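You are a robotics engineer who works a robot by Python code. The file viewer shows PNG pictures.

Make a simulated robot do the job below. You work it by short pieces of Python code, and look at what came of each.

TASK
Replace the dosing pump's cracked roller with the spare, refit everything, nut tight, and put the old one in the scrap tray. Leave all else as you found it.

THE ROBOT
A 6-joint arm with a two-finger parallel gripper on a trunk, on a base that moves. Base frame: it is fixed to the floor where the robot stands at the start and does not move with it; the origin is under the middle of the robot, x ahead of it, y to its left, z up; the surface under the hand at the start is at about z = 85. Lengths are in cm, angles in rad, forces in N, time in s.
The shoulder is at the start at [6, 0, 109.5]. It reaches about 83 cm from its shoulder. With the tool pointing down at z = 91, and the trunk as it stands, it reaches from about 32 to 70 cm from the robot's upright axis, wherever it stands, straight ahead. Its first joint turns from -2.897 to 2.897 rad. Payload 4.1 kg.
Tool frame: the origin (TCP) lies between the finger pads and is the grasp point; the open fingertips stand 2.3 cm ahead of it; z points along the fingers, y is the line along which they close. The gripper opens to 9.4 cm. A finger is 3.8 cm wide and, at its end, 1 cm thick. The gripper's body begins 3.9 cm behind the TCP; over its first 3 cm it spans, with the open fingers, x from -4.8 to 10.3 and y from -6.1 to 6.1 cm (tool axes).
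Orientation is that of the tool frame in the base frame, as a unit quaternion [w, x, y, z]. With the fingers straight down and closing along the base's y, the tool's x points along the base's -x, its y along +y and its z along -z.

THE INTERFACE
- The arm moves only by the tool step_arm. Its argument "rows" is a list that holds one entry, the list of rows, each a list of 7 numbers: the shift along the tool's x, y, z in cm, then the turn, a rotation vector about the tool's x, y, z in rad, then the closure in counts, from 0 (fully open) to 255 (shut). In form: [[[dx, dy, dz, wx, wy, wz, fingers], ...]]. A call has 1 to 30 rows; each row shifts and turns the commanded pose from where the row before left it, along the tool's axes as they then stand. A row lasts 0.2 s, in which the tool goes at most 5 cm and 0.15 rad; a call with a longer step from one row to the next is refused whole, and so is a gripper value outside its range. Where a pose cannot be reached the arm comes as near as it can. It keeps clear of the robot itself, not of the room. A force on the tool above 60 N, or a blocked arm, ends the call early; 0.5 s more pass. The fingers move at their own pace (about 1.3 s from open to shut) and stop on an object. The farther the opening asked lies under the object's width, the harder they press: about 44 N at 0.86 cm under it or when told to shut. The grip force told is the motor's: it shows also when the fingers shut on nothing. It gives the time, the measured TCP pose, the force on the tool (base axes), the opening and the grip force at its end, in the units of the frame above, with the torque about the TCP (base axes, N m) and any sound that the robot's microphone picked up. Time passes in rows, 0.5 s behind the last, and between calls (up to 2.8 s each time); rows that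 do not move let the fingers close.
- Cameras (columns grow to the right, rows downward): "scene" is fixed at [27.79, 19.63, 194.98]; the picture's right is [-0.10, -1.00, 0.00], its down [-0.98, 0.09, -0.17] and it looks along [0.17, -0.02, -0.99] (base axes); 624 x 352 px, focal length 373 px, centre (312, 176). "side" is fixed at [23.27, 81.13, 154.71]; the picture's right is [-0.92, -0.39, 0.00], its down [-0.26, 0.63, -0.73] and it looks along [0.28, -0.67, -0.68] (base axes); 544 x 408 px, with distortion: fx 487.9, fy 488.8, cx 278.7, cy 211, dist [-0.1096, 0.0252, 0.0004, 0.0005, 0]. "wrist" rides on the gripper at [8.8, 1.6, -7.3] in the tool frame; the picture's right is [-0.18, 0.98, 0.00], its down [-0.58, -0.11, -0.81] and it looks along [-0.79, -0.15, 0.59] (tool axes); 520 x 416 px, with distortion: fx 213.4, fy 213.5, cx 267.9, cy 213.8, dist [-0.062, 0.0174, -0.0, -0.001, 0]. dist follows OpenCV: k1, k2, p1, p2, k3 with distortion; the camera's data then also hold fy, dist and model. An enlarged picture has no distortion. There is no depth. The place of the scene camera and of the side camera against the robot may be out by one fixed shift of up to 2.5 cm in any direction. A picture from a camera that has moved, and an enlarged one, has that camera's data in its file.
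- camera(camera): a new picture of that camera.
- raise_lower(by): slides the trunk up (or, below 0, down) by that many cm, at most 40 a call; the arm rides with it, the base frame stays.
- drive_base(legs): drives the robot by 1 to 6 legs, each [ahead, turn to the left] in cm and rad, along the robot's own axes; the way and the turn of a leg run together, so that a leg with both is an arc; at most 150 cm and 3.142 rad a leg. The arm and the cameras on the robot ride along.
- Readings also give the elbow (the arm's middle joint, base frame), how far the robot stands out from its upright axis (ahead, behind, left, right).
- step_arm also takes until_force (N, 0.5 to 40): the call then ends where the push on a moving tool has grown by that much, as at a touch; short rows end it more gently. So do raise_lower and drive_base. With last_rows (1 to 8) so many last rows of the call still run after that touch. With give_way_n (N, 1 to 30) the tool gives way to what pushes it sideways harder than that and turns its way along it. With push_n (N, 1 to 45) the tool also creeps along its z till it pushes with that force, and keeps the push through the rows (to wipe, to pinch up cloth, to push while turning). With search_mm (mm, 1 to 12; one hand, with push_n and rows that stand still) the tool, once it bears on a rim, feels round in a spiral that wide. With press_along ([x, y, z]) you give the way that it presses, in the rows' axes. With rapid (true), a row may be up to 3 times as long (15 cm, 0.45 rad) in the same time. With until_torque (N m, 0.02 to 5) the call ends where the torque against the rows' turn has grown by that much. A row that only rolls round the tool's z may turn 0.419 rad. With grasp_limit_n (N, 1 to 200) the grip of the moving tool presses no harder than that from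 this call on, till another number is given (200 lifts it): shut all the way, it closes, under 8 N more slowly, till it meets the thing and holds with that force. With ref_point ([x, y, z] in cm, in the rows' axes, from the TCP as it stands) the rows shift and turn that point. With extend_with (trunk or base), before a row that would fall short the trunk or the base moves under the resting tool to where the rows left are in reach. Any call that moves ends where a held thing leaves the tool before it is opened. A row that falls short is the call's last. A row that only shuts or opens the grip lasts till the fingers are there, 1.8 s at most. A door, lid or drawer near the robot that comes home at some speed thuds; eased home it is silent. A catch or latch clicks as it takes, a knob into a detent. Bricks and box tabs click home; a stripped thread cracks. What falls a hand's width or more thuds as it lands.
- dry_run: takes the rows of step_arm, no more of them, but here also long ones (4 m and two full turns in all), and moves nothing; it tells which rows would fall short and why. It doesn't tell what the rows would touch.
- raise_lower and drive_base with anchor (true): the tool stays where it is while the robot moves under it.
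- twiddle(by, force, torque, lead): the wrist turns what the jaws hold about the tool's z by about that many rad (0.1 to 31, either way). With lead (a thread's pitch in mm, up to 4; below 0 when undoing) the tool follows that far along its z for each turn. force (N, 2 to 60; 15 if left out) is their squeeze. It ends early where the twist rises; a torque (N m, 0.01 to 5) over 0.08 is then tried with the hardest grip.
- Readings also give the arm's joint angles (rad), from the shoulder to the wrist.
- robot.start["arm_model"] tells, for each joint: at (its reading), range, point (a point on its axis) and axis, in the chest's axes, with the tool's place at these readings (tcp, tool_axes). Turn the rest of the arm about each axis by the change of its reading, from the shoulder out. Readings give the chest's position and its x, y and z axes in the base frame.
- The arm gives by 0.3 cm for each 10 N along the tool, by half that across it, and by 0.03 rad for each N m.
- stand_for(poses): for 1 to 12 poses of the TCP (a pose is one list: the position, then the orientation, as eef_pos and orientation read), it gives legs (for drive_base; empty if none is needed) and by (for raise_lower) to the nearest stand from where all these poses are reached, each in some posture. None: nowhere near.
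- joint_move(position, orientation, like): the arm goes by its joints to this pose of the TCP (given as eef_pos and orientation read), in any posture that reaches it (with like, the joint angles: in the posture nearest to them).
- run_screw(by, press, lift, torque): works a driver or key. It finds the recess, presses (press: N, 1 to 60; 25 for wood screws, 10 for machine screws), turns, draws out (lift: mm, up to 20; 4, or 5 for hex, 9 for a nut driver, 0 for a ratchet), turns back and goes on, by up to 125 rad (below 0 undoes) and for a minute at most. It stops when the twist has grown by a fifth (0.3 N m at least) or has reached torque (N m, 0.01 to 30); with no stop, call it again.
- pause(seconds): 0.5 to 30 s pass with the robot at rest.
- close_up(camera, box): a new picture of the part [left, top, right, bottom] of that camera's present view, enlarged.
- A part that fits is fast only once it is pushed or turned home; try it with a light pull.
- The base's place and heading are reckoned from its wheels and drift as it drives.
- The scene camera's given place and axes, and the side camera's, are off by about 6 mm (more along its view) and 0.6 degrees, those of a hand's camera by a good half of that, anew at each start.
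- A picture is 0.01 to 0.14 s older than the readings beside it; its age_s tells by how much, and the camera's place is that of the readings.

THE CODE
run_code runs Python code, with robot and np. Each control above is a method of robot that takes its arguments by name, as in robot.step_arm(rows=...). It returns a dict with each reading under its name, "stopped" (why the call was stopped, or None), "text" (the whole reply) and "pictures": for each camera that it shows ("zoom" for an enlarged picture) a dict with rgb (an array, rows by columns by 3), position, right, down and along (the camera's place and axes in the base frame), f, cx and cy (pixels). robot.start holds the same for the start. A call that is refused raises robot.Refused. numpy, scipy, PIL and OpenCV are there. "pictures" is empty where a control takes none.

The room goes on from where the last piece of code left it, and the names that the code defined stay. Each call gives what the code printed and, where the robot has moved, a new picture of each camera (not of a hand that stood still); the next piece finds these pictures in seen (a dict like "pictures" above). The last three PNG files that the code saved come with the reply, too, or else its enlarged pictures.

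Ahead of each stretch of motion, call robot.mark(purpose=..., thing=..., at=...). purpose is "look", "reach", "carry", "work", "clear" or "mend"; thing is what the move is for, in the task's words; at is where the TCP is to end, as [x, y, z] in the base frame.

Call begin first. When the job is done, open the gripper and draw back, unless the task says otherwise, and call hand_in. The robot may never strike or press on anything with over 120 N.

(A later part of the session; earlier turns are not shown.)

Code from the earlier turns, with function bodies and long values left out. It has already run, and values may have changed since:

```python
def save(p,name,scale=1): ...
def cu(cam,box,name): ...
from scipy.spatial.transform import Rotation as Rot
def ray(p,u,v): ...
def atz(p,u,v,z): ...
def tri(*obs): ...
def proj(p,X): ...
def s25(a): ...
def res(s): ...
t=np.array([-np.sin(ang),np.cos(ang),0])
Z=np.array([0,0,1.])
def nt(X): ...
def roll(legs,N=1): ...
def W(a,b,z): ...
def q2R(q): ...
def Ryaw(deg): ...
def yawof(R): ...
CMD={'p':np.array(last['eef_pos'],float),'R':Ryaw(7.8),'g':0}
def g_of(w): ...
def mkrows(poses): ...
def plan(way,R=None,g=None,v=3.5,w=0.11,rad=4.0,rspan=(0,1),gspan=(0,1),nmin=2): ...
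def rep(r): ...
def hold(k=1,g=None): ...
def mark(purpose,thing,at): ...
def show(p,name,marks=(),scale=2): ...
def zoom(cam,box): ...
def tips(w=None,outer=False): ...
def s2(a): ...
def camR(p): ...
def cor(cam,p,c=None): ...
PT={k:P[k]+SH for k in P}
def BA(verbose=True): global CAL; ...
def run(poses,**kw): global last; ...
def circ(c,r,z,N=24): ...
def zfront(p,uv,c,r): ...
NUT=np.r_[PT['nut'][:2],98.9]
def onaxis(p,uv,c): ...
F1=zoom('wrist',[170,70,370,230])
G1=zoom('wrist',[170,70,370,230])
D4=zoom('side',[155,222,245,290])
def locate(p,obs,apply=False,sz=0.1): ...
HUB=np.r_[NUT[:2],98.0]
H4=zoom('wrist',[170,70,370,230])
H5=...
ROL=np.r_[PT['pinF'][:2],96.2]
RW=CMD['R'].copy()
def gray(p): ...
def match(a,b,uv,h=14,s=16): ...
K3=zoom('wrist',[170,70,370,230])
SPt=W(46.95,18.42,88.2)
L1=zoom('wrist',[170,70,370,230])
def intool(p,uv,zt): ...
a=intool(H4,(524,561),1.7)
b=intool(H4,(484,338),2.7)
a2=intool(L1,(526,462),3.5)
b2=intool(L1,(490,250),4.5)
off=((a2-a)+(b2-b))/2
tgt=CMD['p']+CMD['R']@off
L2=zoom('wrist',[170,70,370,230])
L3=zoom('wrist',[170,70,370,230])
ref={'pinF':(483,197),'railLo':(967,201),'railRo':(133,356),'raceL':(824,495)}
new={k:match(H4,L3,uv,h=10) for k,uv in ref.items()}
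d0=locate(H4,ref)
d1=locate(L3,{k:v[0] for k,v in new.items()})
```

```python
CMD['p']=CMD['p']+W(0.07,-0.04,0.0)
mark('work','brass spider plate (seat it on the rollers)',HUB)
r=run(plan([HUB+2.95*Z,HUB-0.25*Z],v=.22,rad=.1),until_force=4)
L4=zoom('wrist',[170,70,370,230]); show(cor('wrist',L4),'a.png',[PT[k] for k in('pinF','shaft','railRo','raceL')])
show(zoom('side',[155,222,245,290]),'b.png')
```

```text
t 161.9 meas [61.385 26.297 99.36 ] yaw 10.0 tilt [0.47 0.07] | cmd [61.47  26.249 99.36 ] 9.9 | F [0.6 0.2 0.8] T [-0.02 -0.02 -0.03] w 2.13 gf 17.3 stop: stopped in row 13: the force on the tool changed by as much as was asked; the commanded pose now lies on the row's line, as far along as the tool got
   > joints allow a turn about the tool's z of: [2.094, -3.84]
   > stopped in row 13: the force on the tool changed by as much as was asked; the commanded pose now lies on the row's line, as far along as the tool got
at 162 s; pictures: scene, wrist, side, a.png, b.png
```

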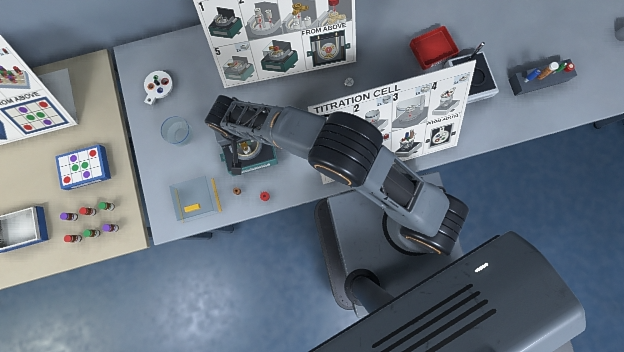

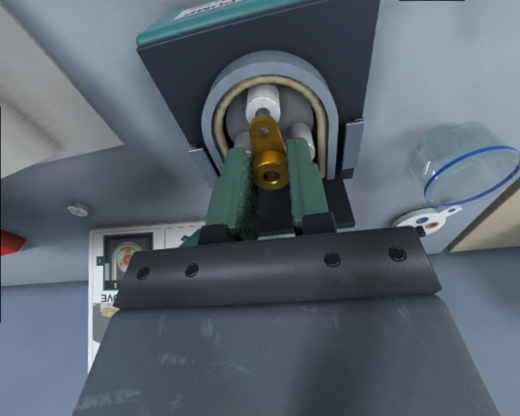

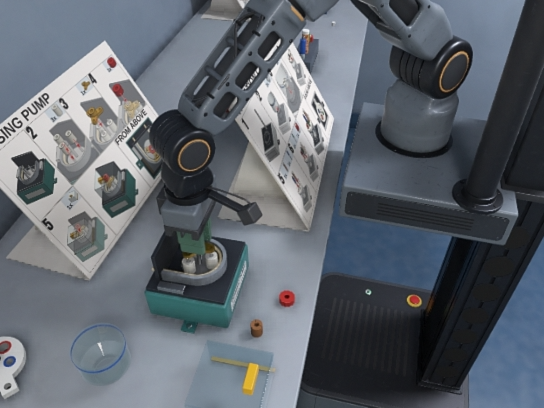

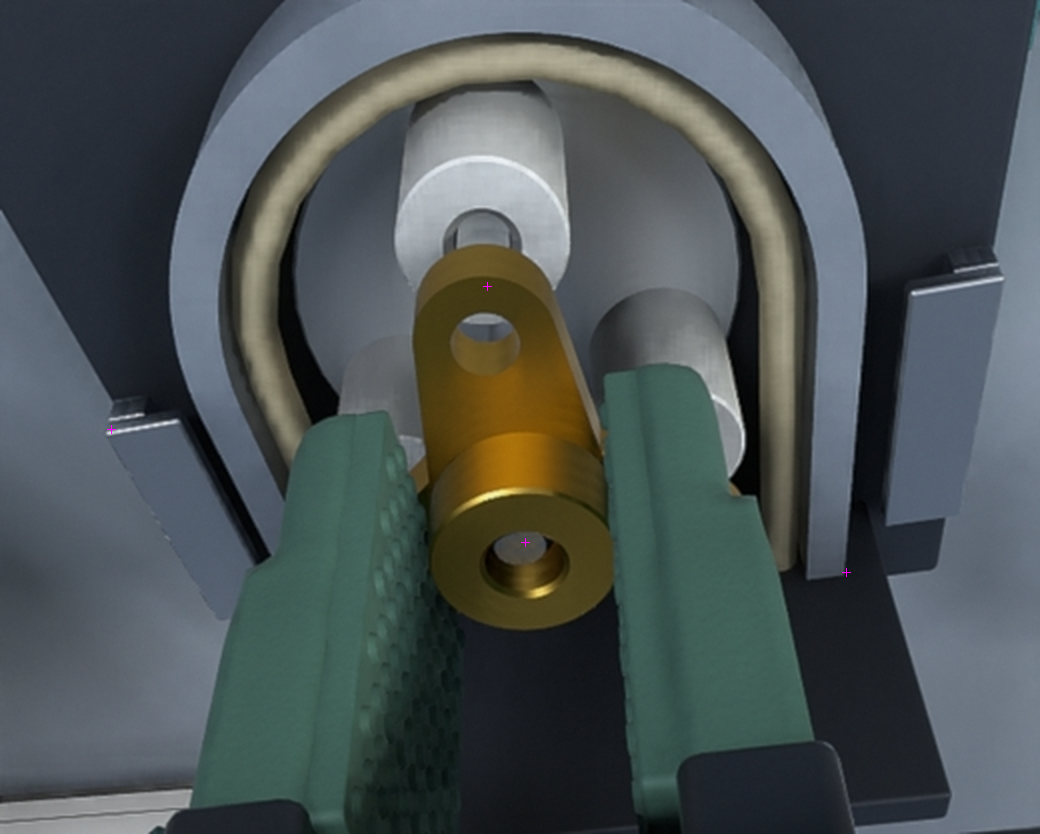

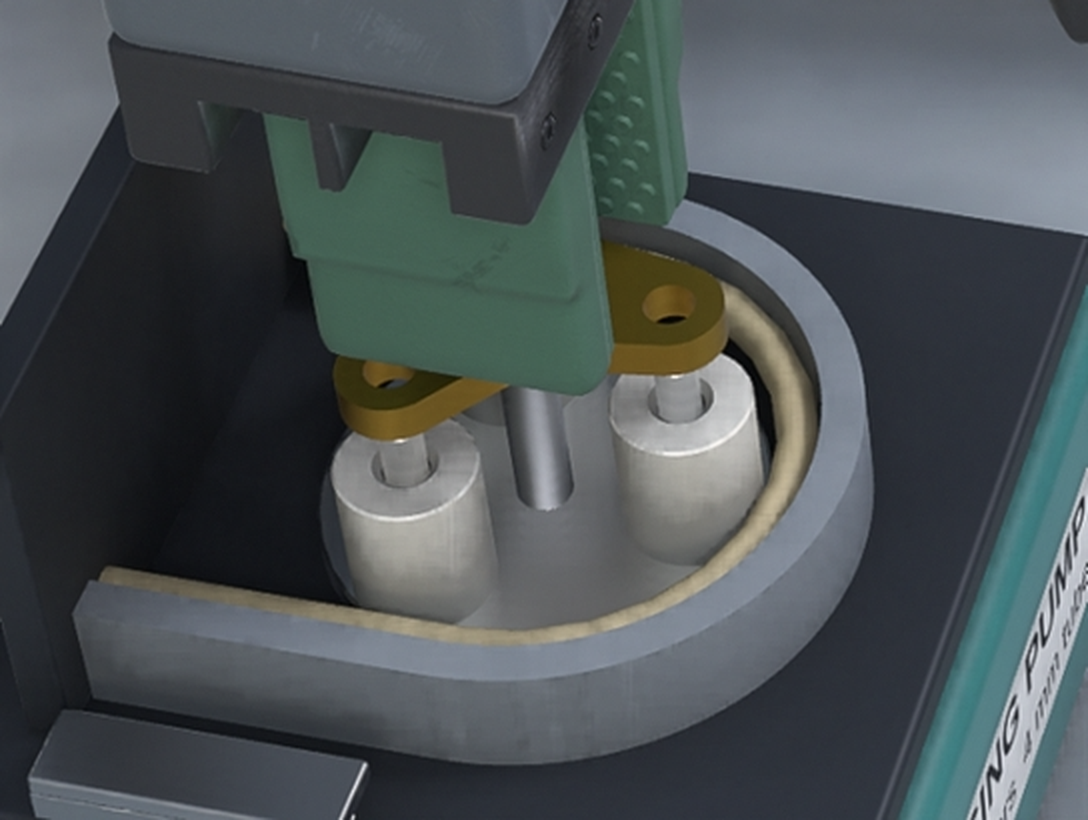

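```python
d=locate(L4,{'shaft':(521,547),'railRo':(107,434),'raceL':(846,576),'railLo':(1004,275)},sz=.2)
L5=zoom('wrist',[245,150,295,190]); show(cor('wrist',L5),'a.png',[PT['shaft']])
q=cor('side',zoom('side',[155,222,245,290])); 
print(nt(atz(q,*s2((669,302)),96.7)),nt(PT['pinF']),nt(atz(cor('side',D4),*s2((675,370)),95.3)))
show(zoom('side',[185,232,215,255]),'b.png')
```

```text
tool is off its command by [ 0.022  0.046 -0.083] res [-0.1 -0.4  0.1 -0.6 -0.7 -0.1  1.2  1.4]
[59.234 26.298 96.7  ] [59.269 26.255 95.599] [59.28  26.291 95.3  ]
at 162 s; pictures: a.png, b.png
```

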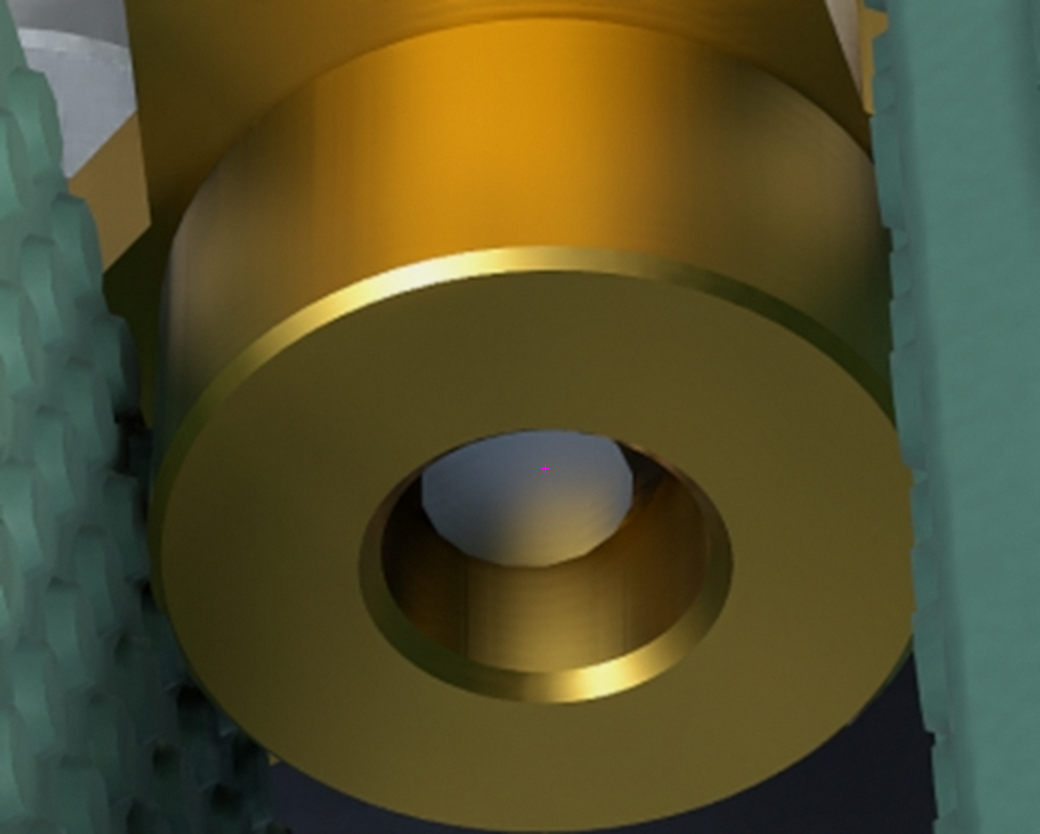

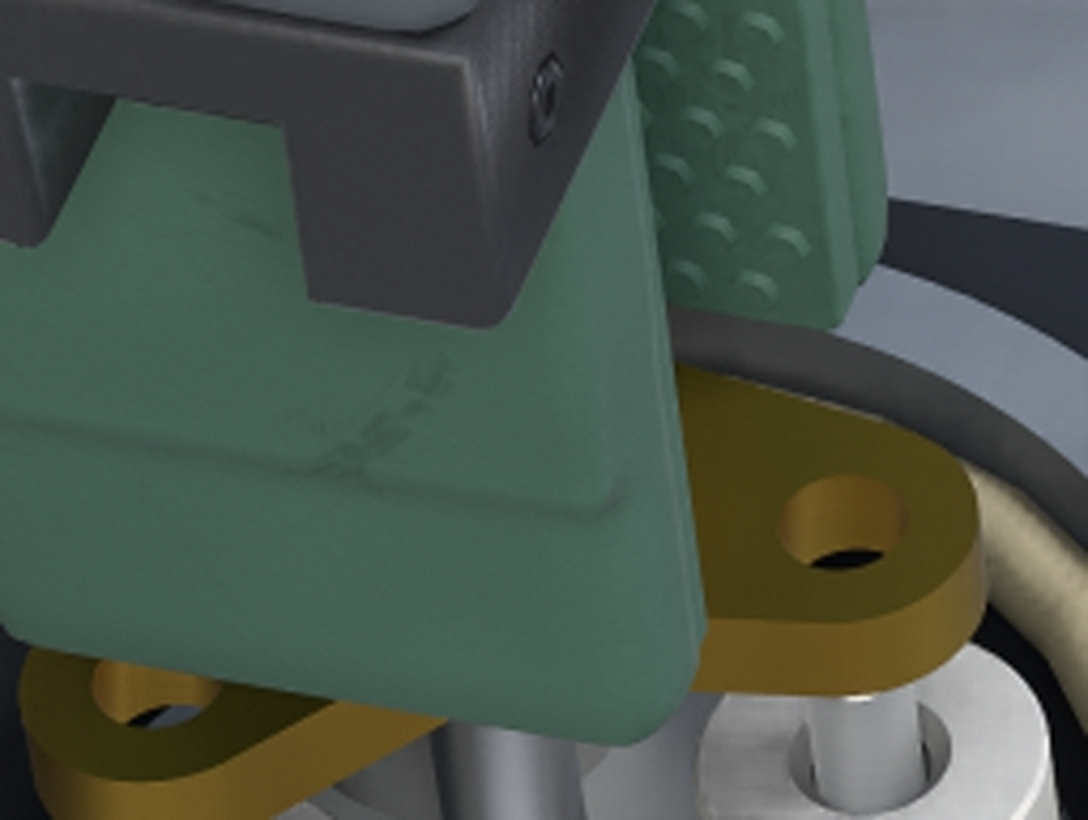

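```python
CMD['p']=CMD['p']+W(-0.01,0.05,-0.06)
r=run(plan([np.r_[HUB[:2],CMD['p'][2]]],nmin=1)+[(HUB+z*Z,CMD['R'].copy(),255) for z in np.arange(1.2,-0.35,-0.13)],until_force=6)
L4=zoom('wrist',[170,70,370,230]); show(cor('wrist',L4),'a.png',[PT[k] for k in('pinF','shaft','railRo','raceL')])
show(zoom('side',[155,222,245,290]),'b.png')
```

```text
t 163.5 meas [61.299 26.384 99.24 ] yaw 10.0 tilt [ 0.46 -0.04] | cmd [61.46  26.299 99.3  ] 9.9 | F [ 0.6 -0.7  0.2] T [ 0.01 -0.01 -0.04] w 2.13 gf 16.9 stop: stopped in row 5: the force on the tool changed by as much as was asked; the commanded pose now lies on the row's line, as far along as the tool got
   > joints allow a turn about the tool's z of: [2.094, -3.84]
   > stopped in row 5: the force on the tool changed by as much as was asked; the commanded pose now lies on the row's line, as far along as the tool got
at 163 s; pictures: scene, wrist, side, a.png, b.png
```

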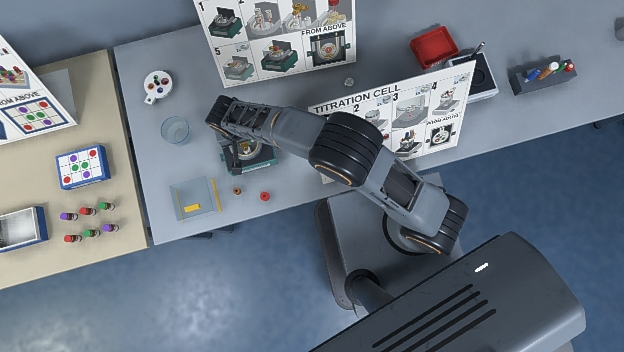

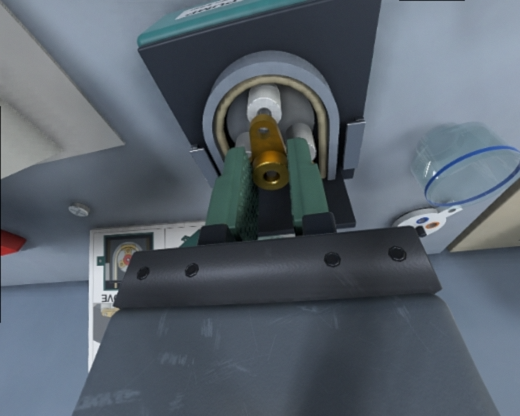

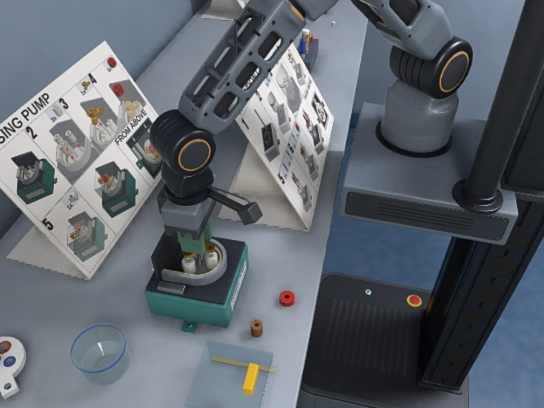

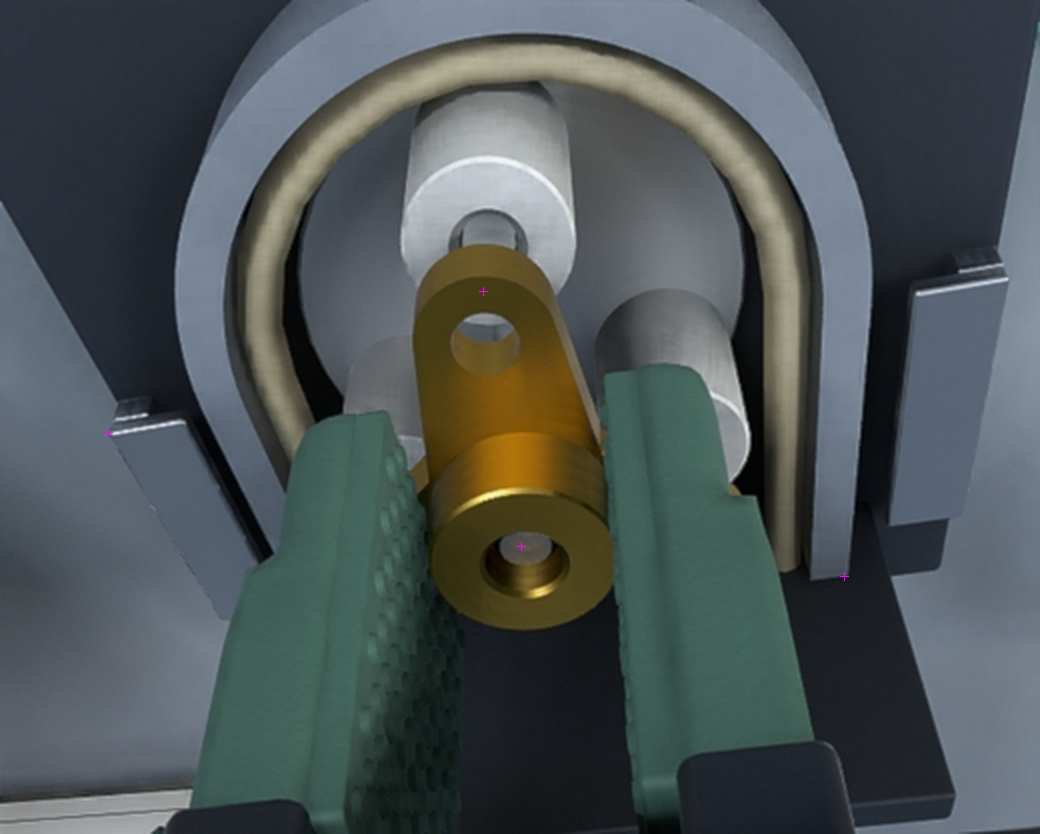

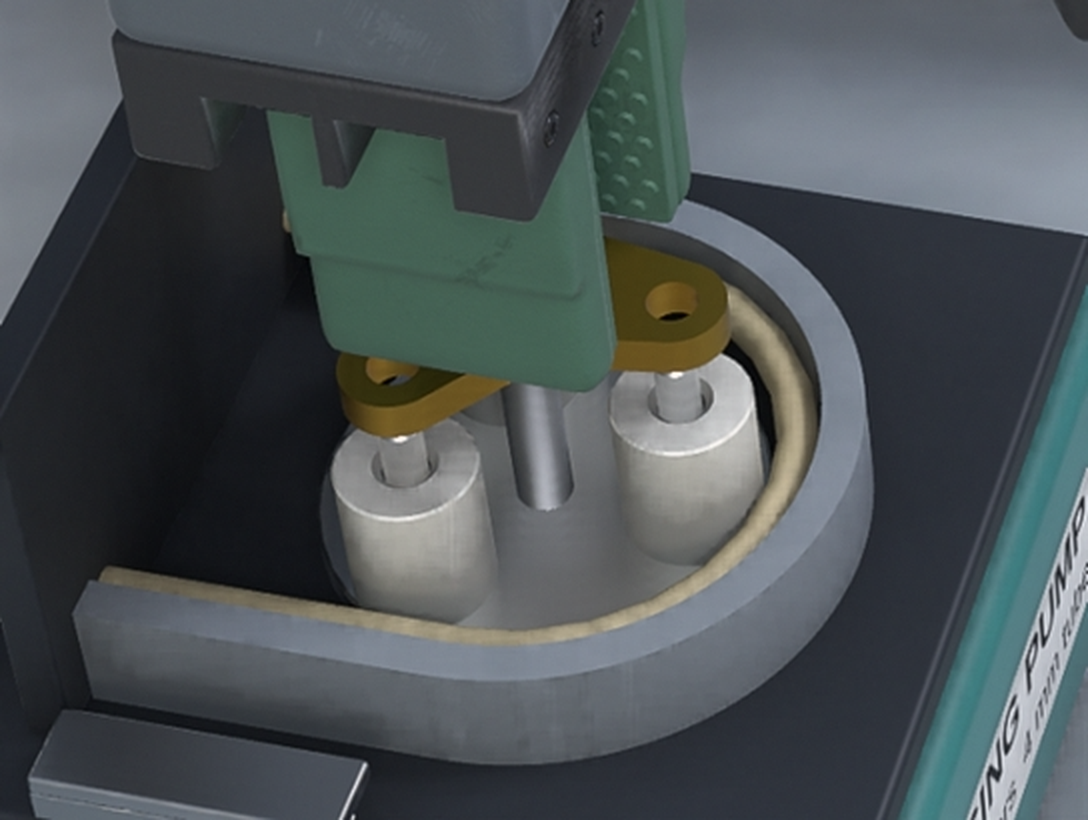

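```python
CMD['p']=np.r_[HUB[:2],99.28]+W(-0.07,-0.01,0)
r=run(plan([np.r_[HUB[:2],CMD['p'][2]]],nmin=1)+[(HUB+z*Z,CMD['R'].copy(),255) for z in np.arange(1.2,-0.35,-0.13)],until_force=6)
L4=zoom('wrist',[170,70,370,230]); show(cor('wrist',L4),'a.png',[PT[k] for k in('pinF','shaft','railRo','raceL')])
show(zoom('side',[155,222,245,290]),'b.png')
```

```text
t 166.3 meas [61.437 26.358 97.83 ] yaw 9.9 tilt [ 0.57 -0.06] | cmd [61.47  26.249 97.77 ] 9.9 | F [-0.6  0.2  4.3] T [-0.06 -0.06  0.  ] w 2.13 gf 16.6 stop: None
   > joints allow a turn about the tool's z of: [2.094, -3.84]
at 166 s; pictures: scene, wrist, side, a.png, b.png
```

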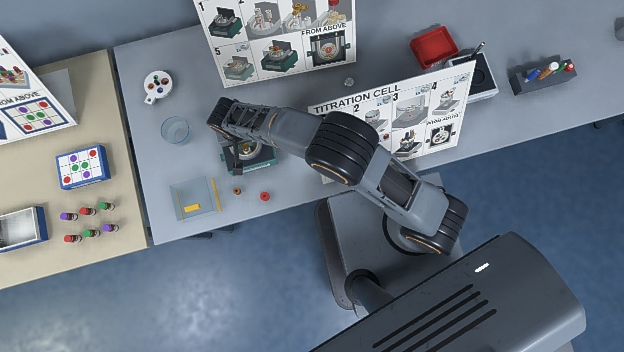

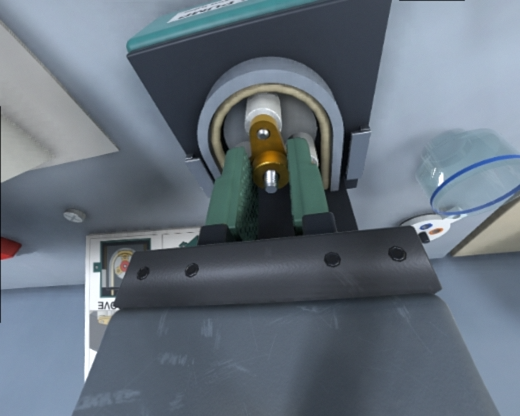

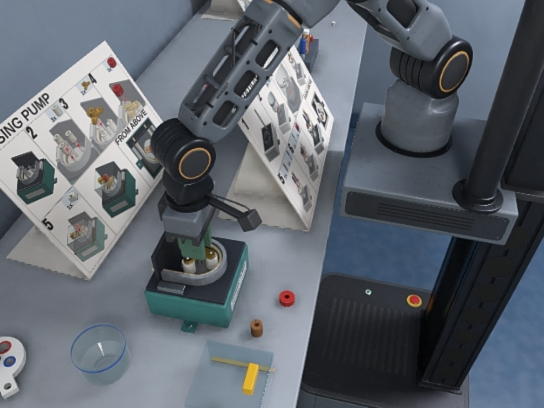

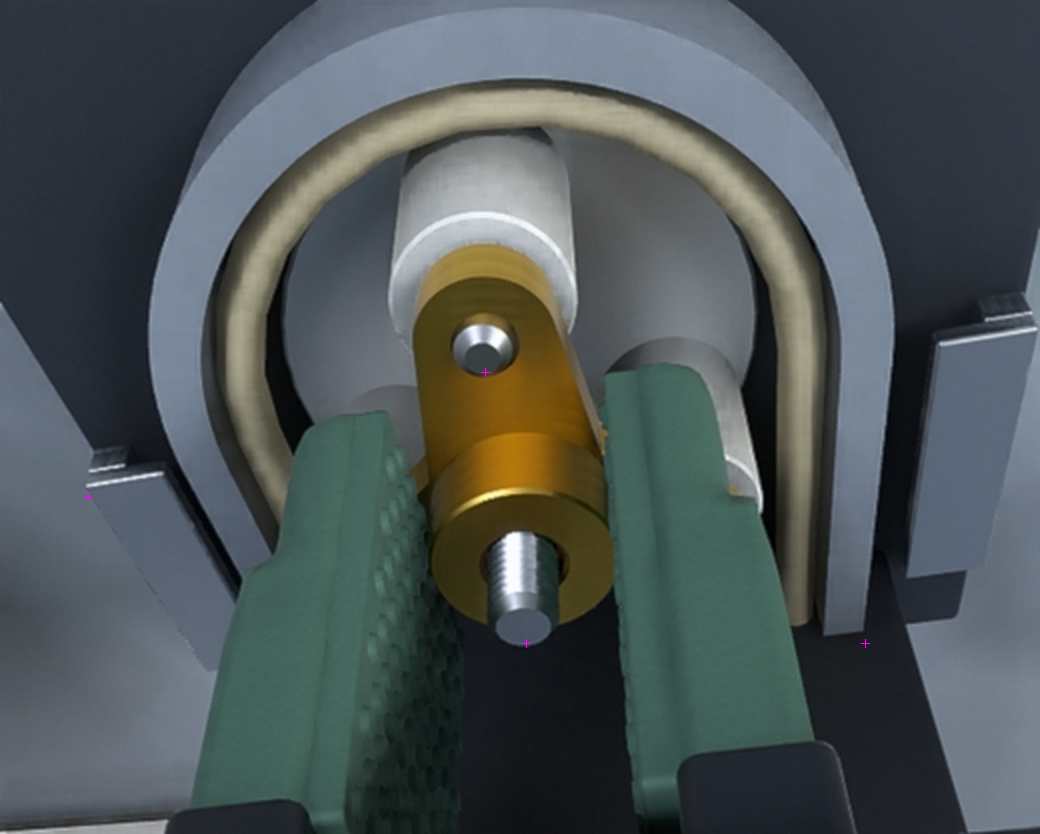

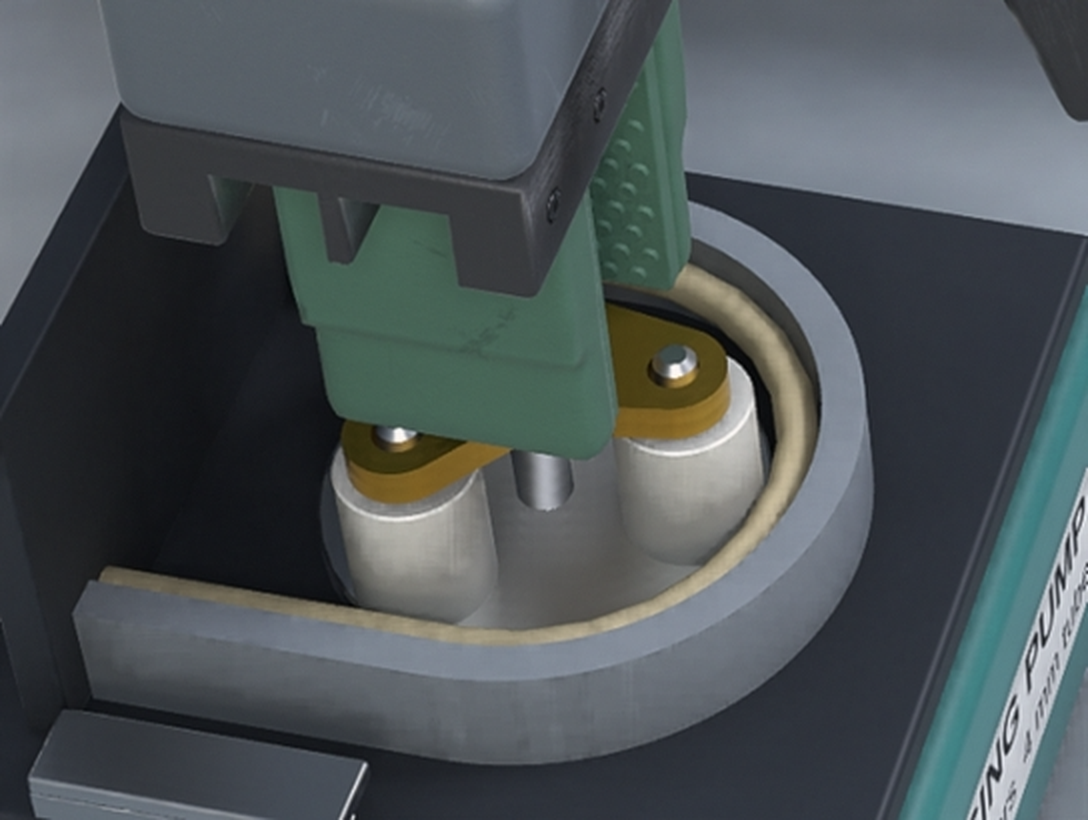

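```python
mark('clear','brass spider plate',HUB+4*Z)
r=run(hold(1,g_of(3.4)))
CMD['R']=Rot.from_rotvec(np.radians(-0.3)*t).as_matrix()@CMD['R']
NPt=W(46.45,25.55,87.5)
mark('reach','red nut',NPt)
r=run(plan([np.r_[HUB[:2],103],np.r_[NPt[:2],102],np.r_[NPt[:2],89.8]],R=Ryaw(100.6),g=g_of(4.2),v=3,rad=[2,5],rspan=(.1,.8),gspan=(.1,.5),w=.14))
M1=zoom('wrist',[170,70,370,230]); show(cor('wrist',M1),'a.png',[np.r_[NPt[:2],86.2]]+circ(NPt,1.4,86.2))
show(zoom('side',[155,222,245,290]),'b.png')
```

```text
t 167.6 meas [61.435 26.4   97.83 ] yaw 10.0 tilt [ 0.46 -0.04] | cmd [61.47  26.249 97.77 ] 9.9 | F [0.4 0.5 0.3] T [-0.01  0.02  0.  ] w 3.43 gf 0.1 stop: None
   > mean force: [0.16, -0.13, -0.18]
   > joints allow a turn about the tool's z of: [2.094, -3.84]
t 171.7 meas [46.474 25.557 89.8  ] yaw 100.4 tilt [-0.32  0.03] | cmd [46.45 25.55 89.8 ] 100.6 | F [ 0.1 -0.3 -0.7] T [0.02 0.02 0.03] w 4.05 gf 0.1 stop: None
   > joints allow a turn about the tool's z of: [3.491, -2.443]
at 172 s; pictures: scene, wrist, side, a.png, b.png
```

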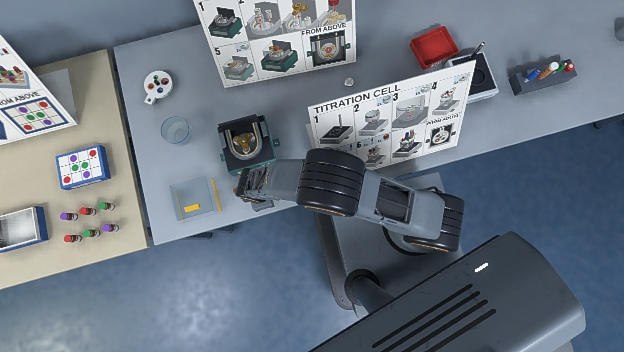

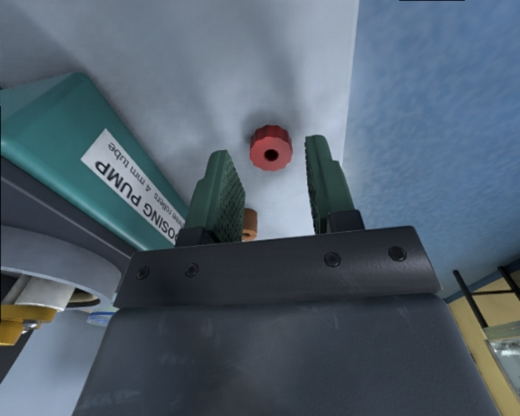

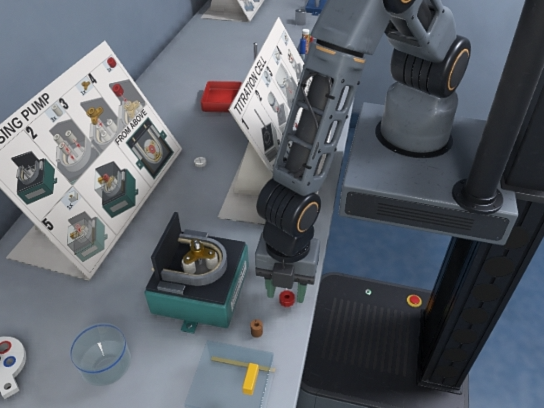

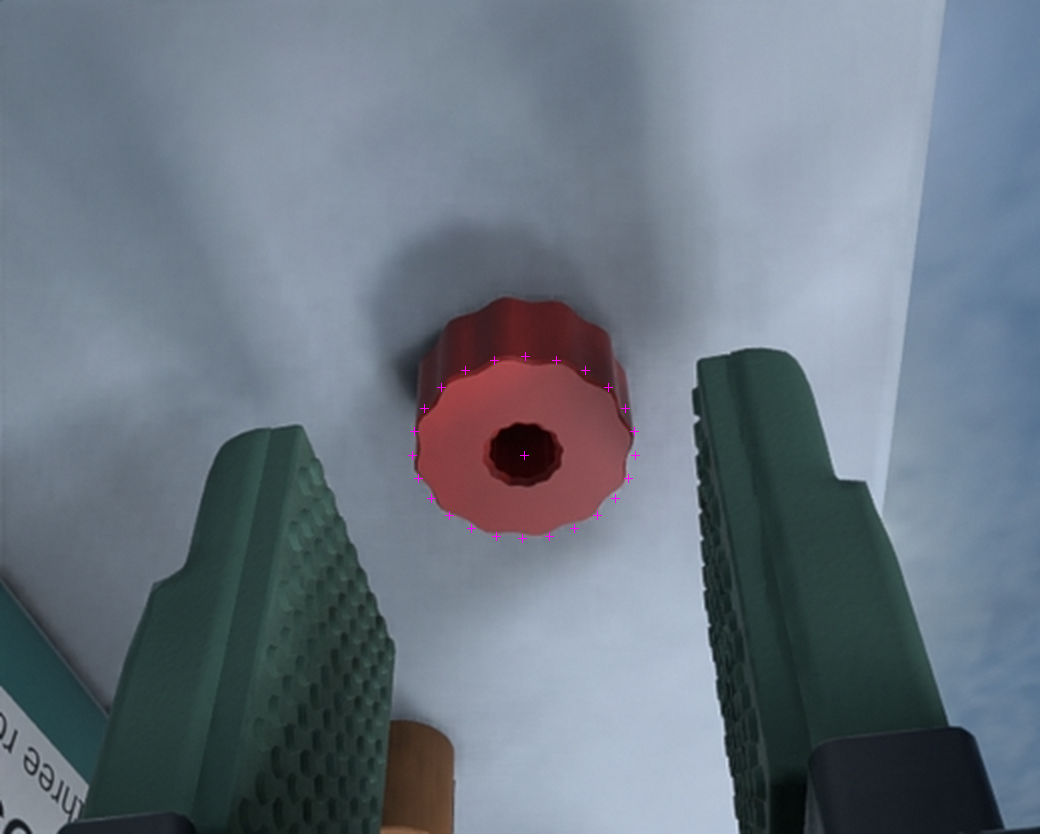

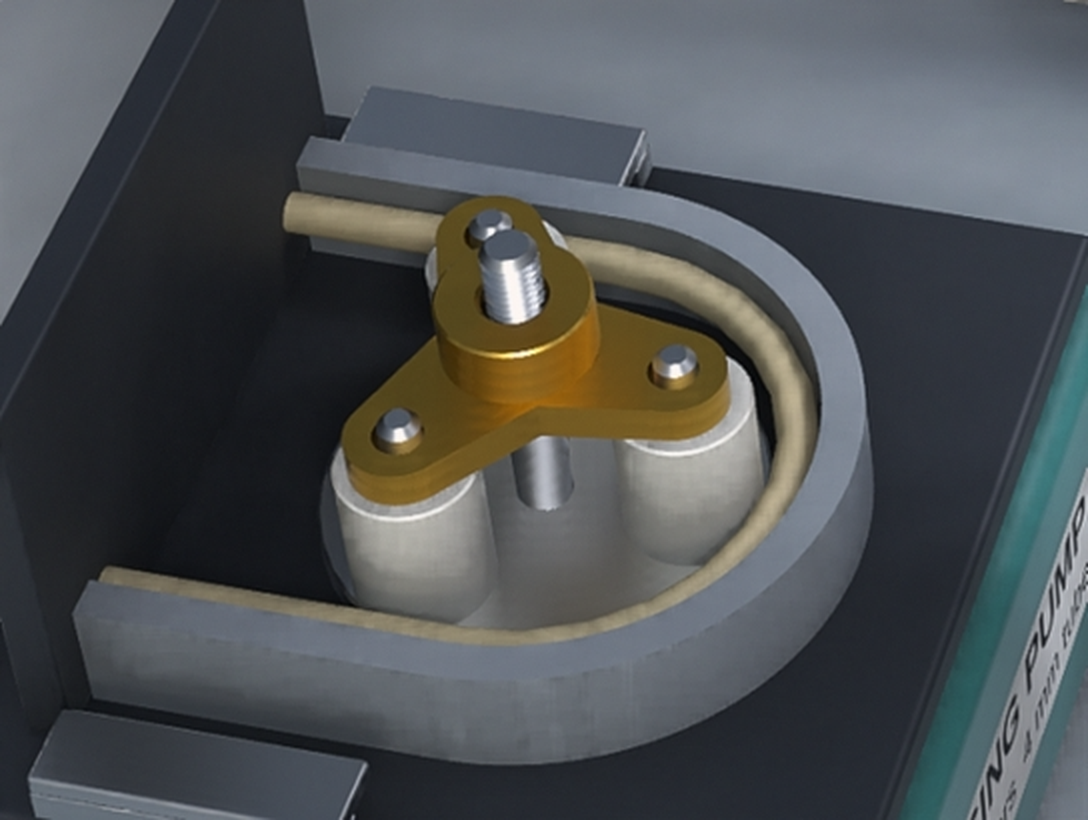

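```python
r=run(plan([NPt+0.03*Z],g=g_of(3.6),v=.7))
r=run(hold(2,255),grasp_limit_n=18)
M2=zoom('wrist',[170,70,370,230]); print(match(G1,M2,(527,579),h=30))
mark('carry','red nut (onto the shaft)',np.r_[NUT[:2],99.8])
r=run(plan([np.r_[NPt[:2],102],np.r_[NUT[:2],103],np.r_[NUT[:2],100.5]],R=Ryaw(200.),v=2.5,rad=[5,1.5],rspan=(.22,.92),w=.14))
M3=zoom('wrist',[170,70,370,230]); show(cor('wrist',M3),'a.png',[PT[k] for k in('pinL','pinR','railLo','railRo')]+[CMD['p']-1.33*Z])
show(zoom('side',[155,205,255,280]),'b.png')
```

```text
t 173.2 meas [46.444 25.614 87.74 ] yaw 100.4 tilt [-0.32  0.03] | cmd [46.45 25.55 87.53] 100.6 | F [-0.  -0.6  0. ] T [ 0.03 -0.01 -0.01] w 3.76 gf 0.1 stop: None
   > joints allow a turn about the tool's z of: [3.491, -2.443]
t 174.6 meas [46.421 25.598 87.72 ] yaw 100.4 tilt [-0.32  0.03] | cmd [46.45 25.55 87.53] 100.6 | F [0.7 1.1 1.4] T [ 0.01 -0.03  0.02] w 2.67 gf 16.3 stop: None
   > mean force: [-0.06, 0.03, -0.1]
   > joints allow a turn about the tool's z of: [3.491, -2.443]
((527, 583), 1.0)
t 179.0 meas [ 61.393  26.397 100.49 ] yaw -160.1 tilt [-0.34  0.12] | cmd [ 61.47   26.249 100.5  ] -160.0 | F [ 0.1  0.1 -0.3] T [-0.01 -0.01  0.01] w 2.67 gf 15.6 stop: None
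   > joints allow a turn about the tool's z of: [5.411, -0.524]
at 179 s; pictures: scene, wrist, side, a.png, b.png
```

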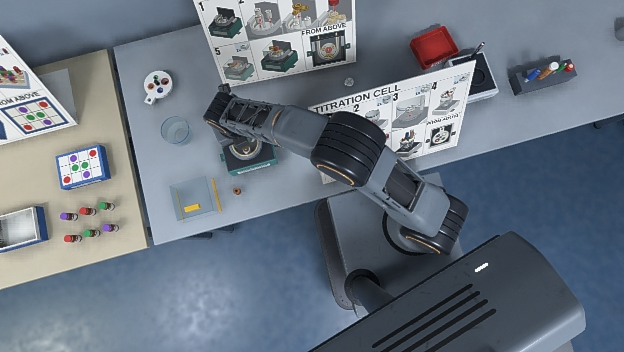

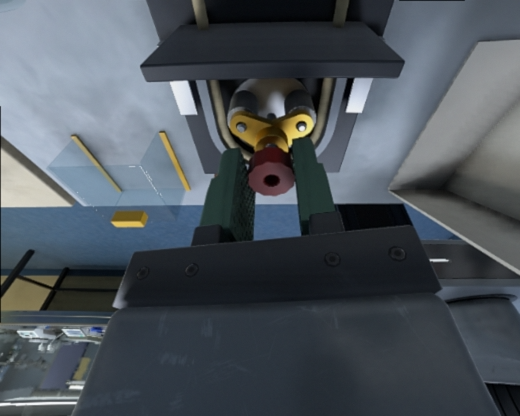

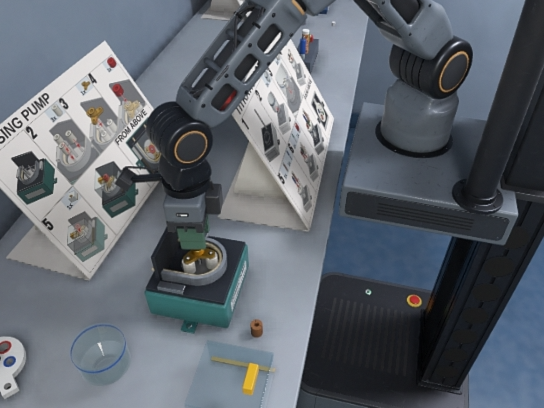

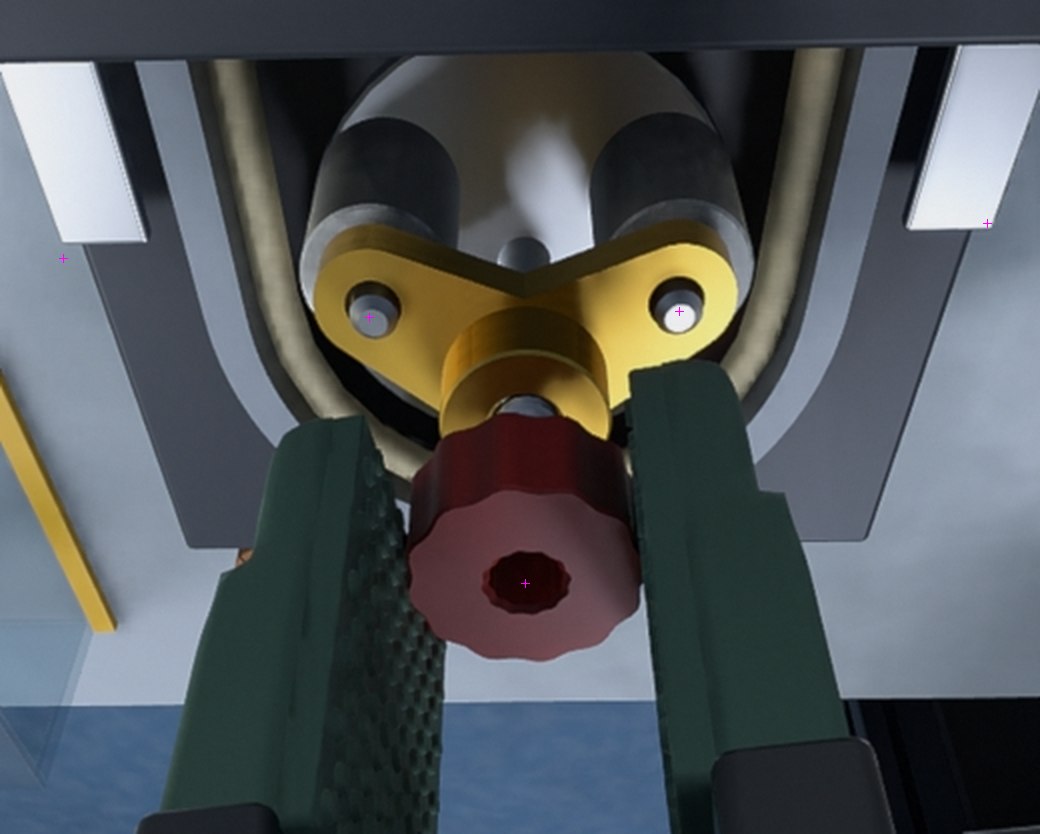

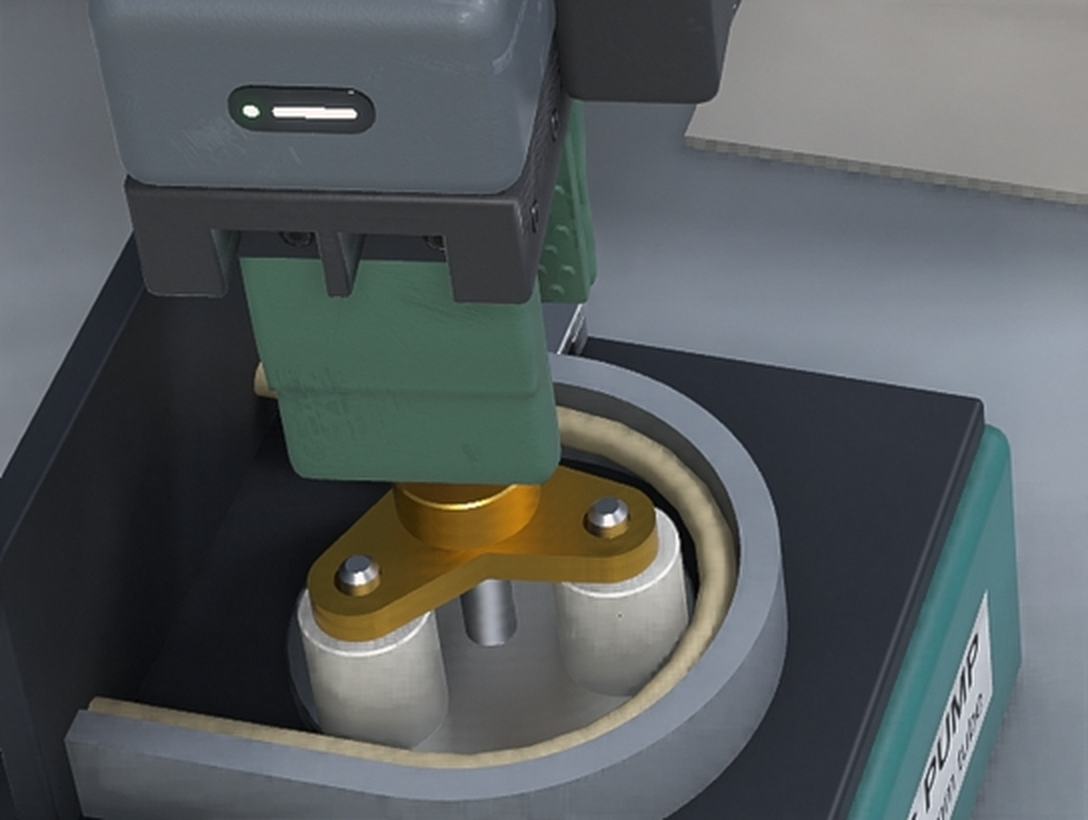

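```python
d0=locate(F1,{'pinL':(378,320),'pinR':(687,346),'railRo':(980,291),'deckFL':(138,530),'deckFR':(820,578)},sz=.2)
d1=locate(M3,{'pinL':(372,323),'pinR':(680,318),'railRo':(993,229),'deckFL':(187,547),'deckFR':(868,540)},sz=.2)
dd=d1-d0; print(nt(dd))
if np.linalg.norm(dd[:2])<0.2:
    CMD['p']=CMD['p']+np.r_[dd[:2]*0.7,d1[2]]
    mark('work','red nut (start it on the thread)',np.r_[NUT[:2],99.6])
    r=run(plan([np.r_[NUT[:2],100.25],np.r_[NUT[:2],99.2]],v=.12,rad=.05),until_force=3)
    M4=zoom('wrist',[170,70,370,230]); show(cor('wrist',M4),'a.png',[PT[k] for k in('pinL','pinR','railRo')]+[CMD['p']-1.33*Z])
```

```text
tool is off its command by [ 0.033  0.006 -0.131] res [-0.5  0.   1.2 -0.  -0.6 -0.5  0.5 -1.7 -1.2  2. ]
tool is off its command by [ 0.019  0.038 -0.069] res [ 0.1 -0.4  1.7 -1.1 -0.4 -0.4  0.1  0.  -2.7  2.7]
[-0.014  0.032  0.062]
t 181.6 meas [61.439 26.368 99.64 ] yaw -160.1 tilt [-0.23  0.12] | cmd [61.47  26.249 99.64 ] -160.0 | F [-0.6  1.8 -0.1] T [-0.01 -0.03 -0.01] w 2.67 gf 16.3 stop: stopped in row 11: the force on the tool changed by as much as was asked; the commanded pose now lies on the row's line, as far along as the tool got
   > joints allow a turn about the tool's z of: [5.411, -0.524]
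   > stopped in row 11: the force on the tool changed by as much as was asked; the commanded pose now lies on the row's line, as far along as the tool got
at 182 s; pictures: scene, wrist, side, a.png
```

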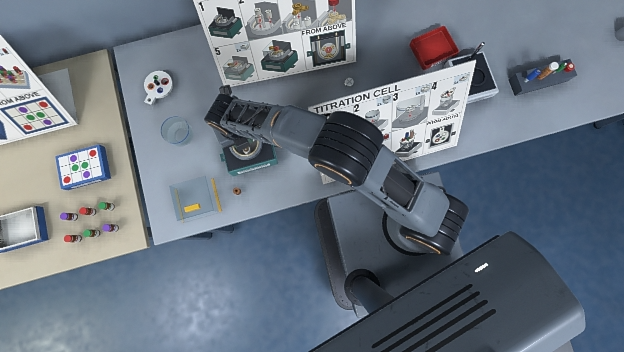

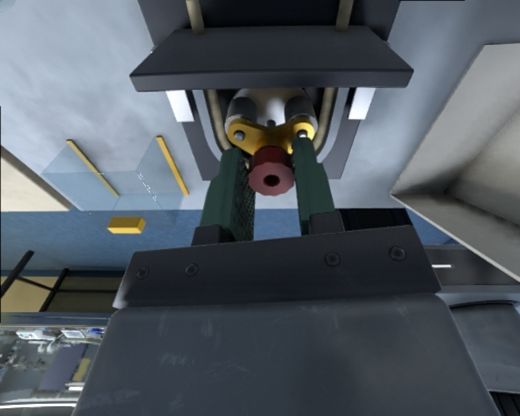

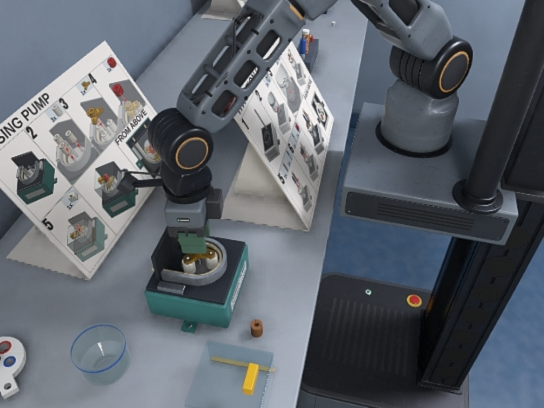

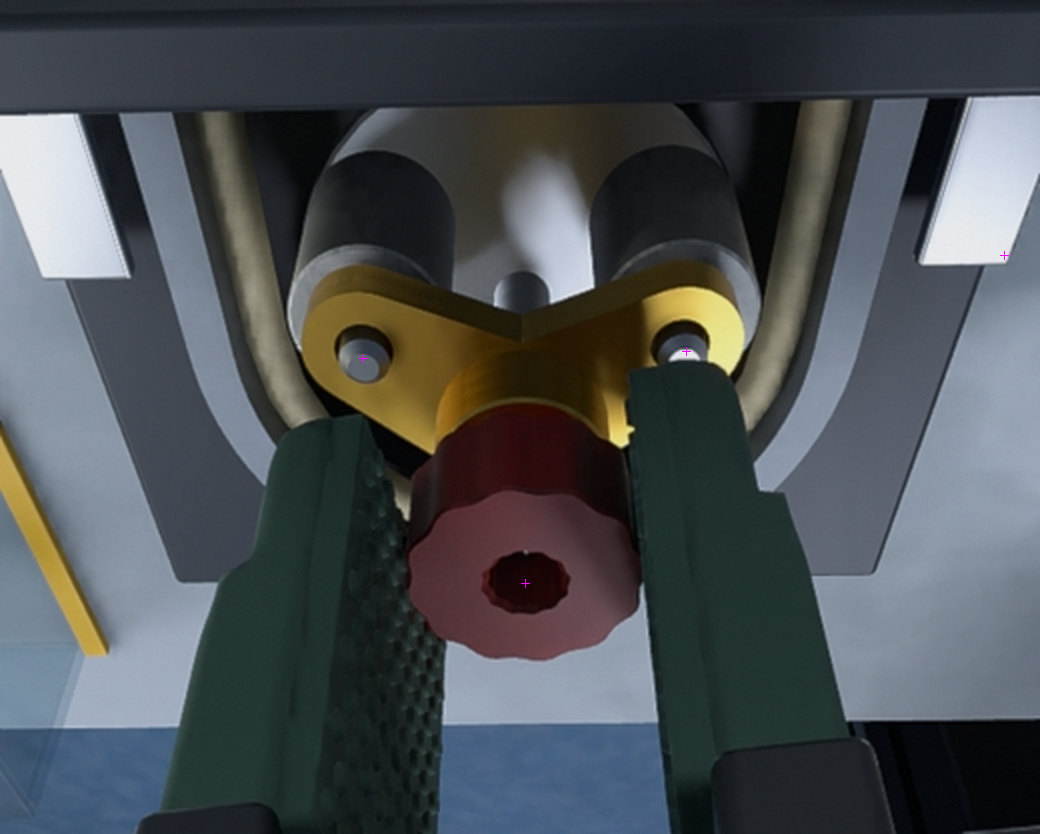

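```python
mark('work','red nut (screw it tight)',np.r_[NUT[:2],99.0])
r=robot.twiddle(by=26,force=15,torque=0.5,lead=2.0); last=r; print(r['text']); rep(r)
N1=zoom('wrist',[170,70,370,230]); show(N1,'a.png')
N3=zoom('side',[155,205,255,280]); show(N3,'b.png')
```

```text
time_s: 250.0
eef_pos: [55.61, 37.27, 98.84]
orientation: [-0.001, -0.325, 0.946, -0.002]
wrist_force: [-0.2, 0.6, -0.7]
mean force: [0.21, 0.04, 0.31]
ft_torque: [0.03, 0.0, 0.04]
gripper_width: 4.15
grasp_force: 0.0
joint angles: [-0.866, 0.712, 0.0, 1.6, -0.002, 0.833, 0.339]
elbow: [40.58, 14.2, 136.62]
trunk travel left (down, up): [-58.5, 0.5]
robot x, y, heading: [22.34, -5.68, 0.134]
stands out: [44.3, 26.4, 44.1, 26.8]
chest position: [22.47, -5.93, 115.44]
chest axes: [[0.9909, 0.1347, 0.0], [-0.1347, 0.9909, -0.0001], [0.0, 0.0001, 1.0]]
fingers rolled: 24.766
strokes: 11
stopped: the twist at the wrist rose to the torque asked for
t 250.0 meas [61.517 26.404 98.84 ] yaw 37.9 tilt [-0.08 -0.24] | cmd [61.47  26.249 99.64 ] -160.0 | F [-0.1  0.6 -0.7] T [ 0.03 -0.01  0.04] w 4.15 gf 0.0 stop: the twist at the wrist rose to the torque asked for
   > mean force: [0.21, 0.04, 0.31]
   > fingers rolled: 24.766
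   > strokes: 11
   > stopped: the twist at the wrist rose to the torque asked for
at 250 s; pictures: scene, wrist, side, a.png, b.png
```

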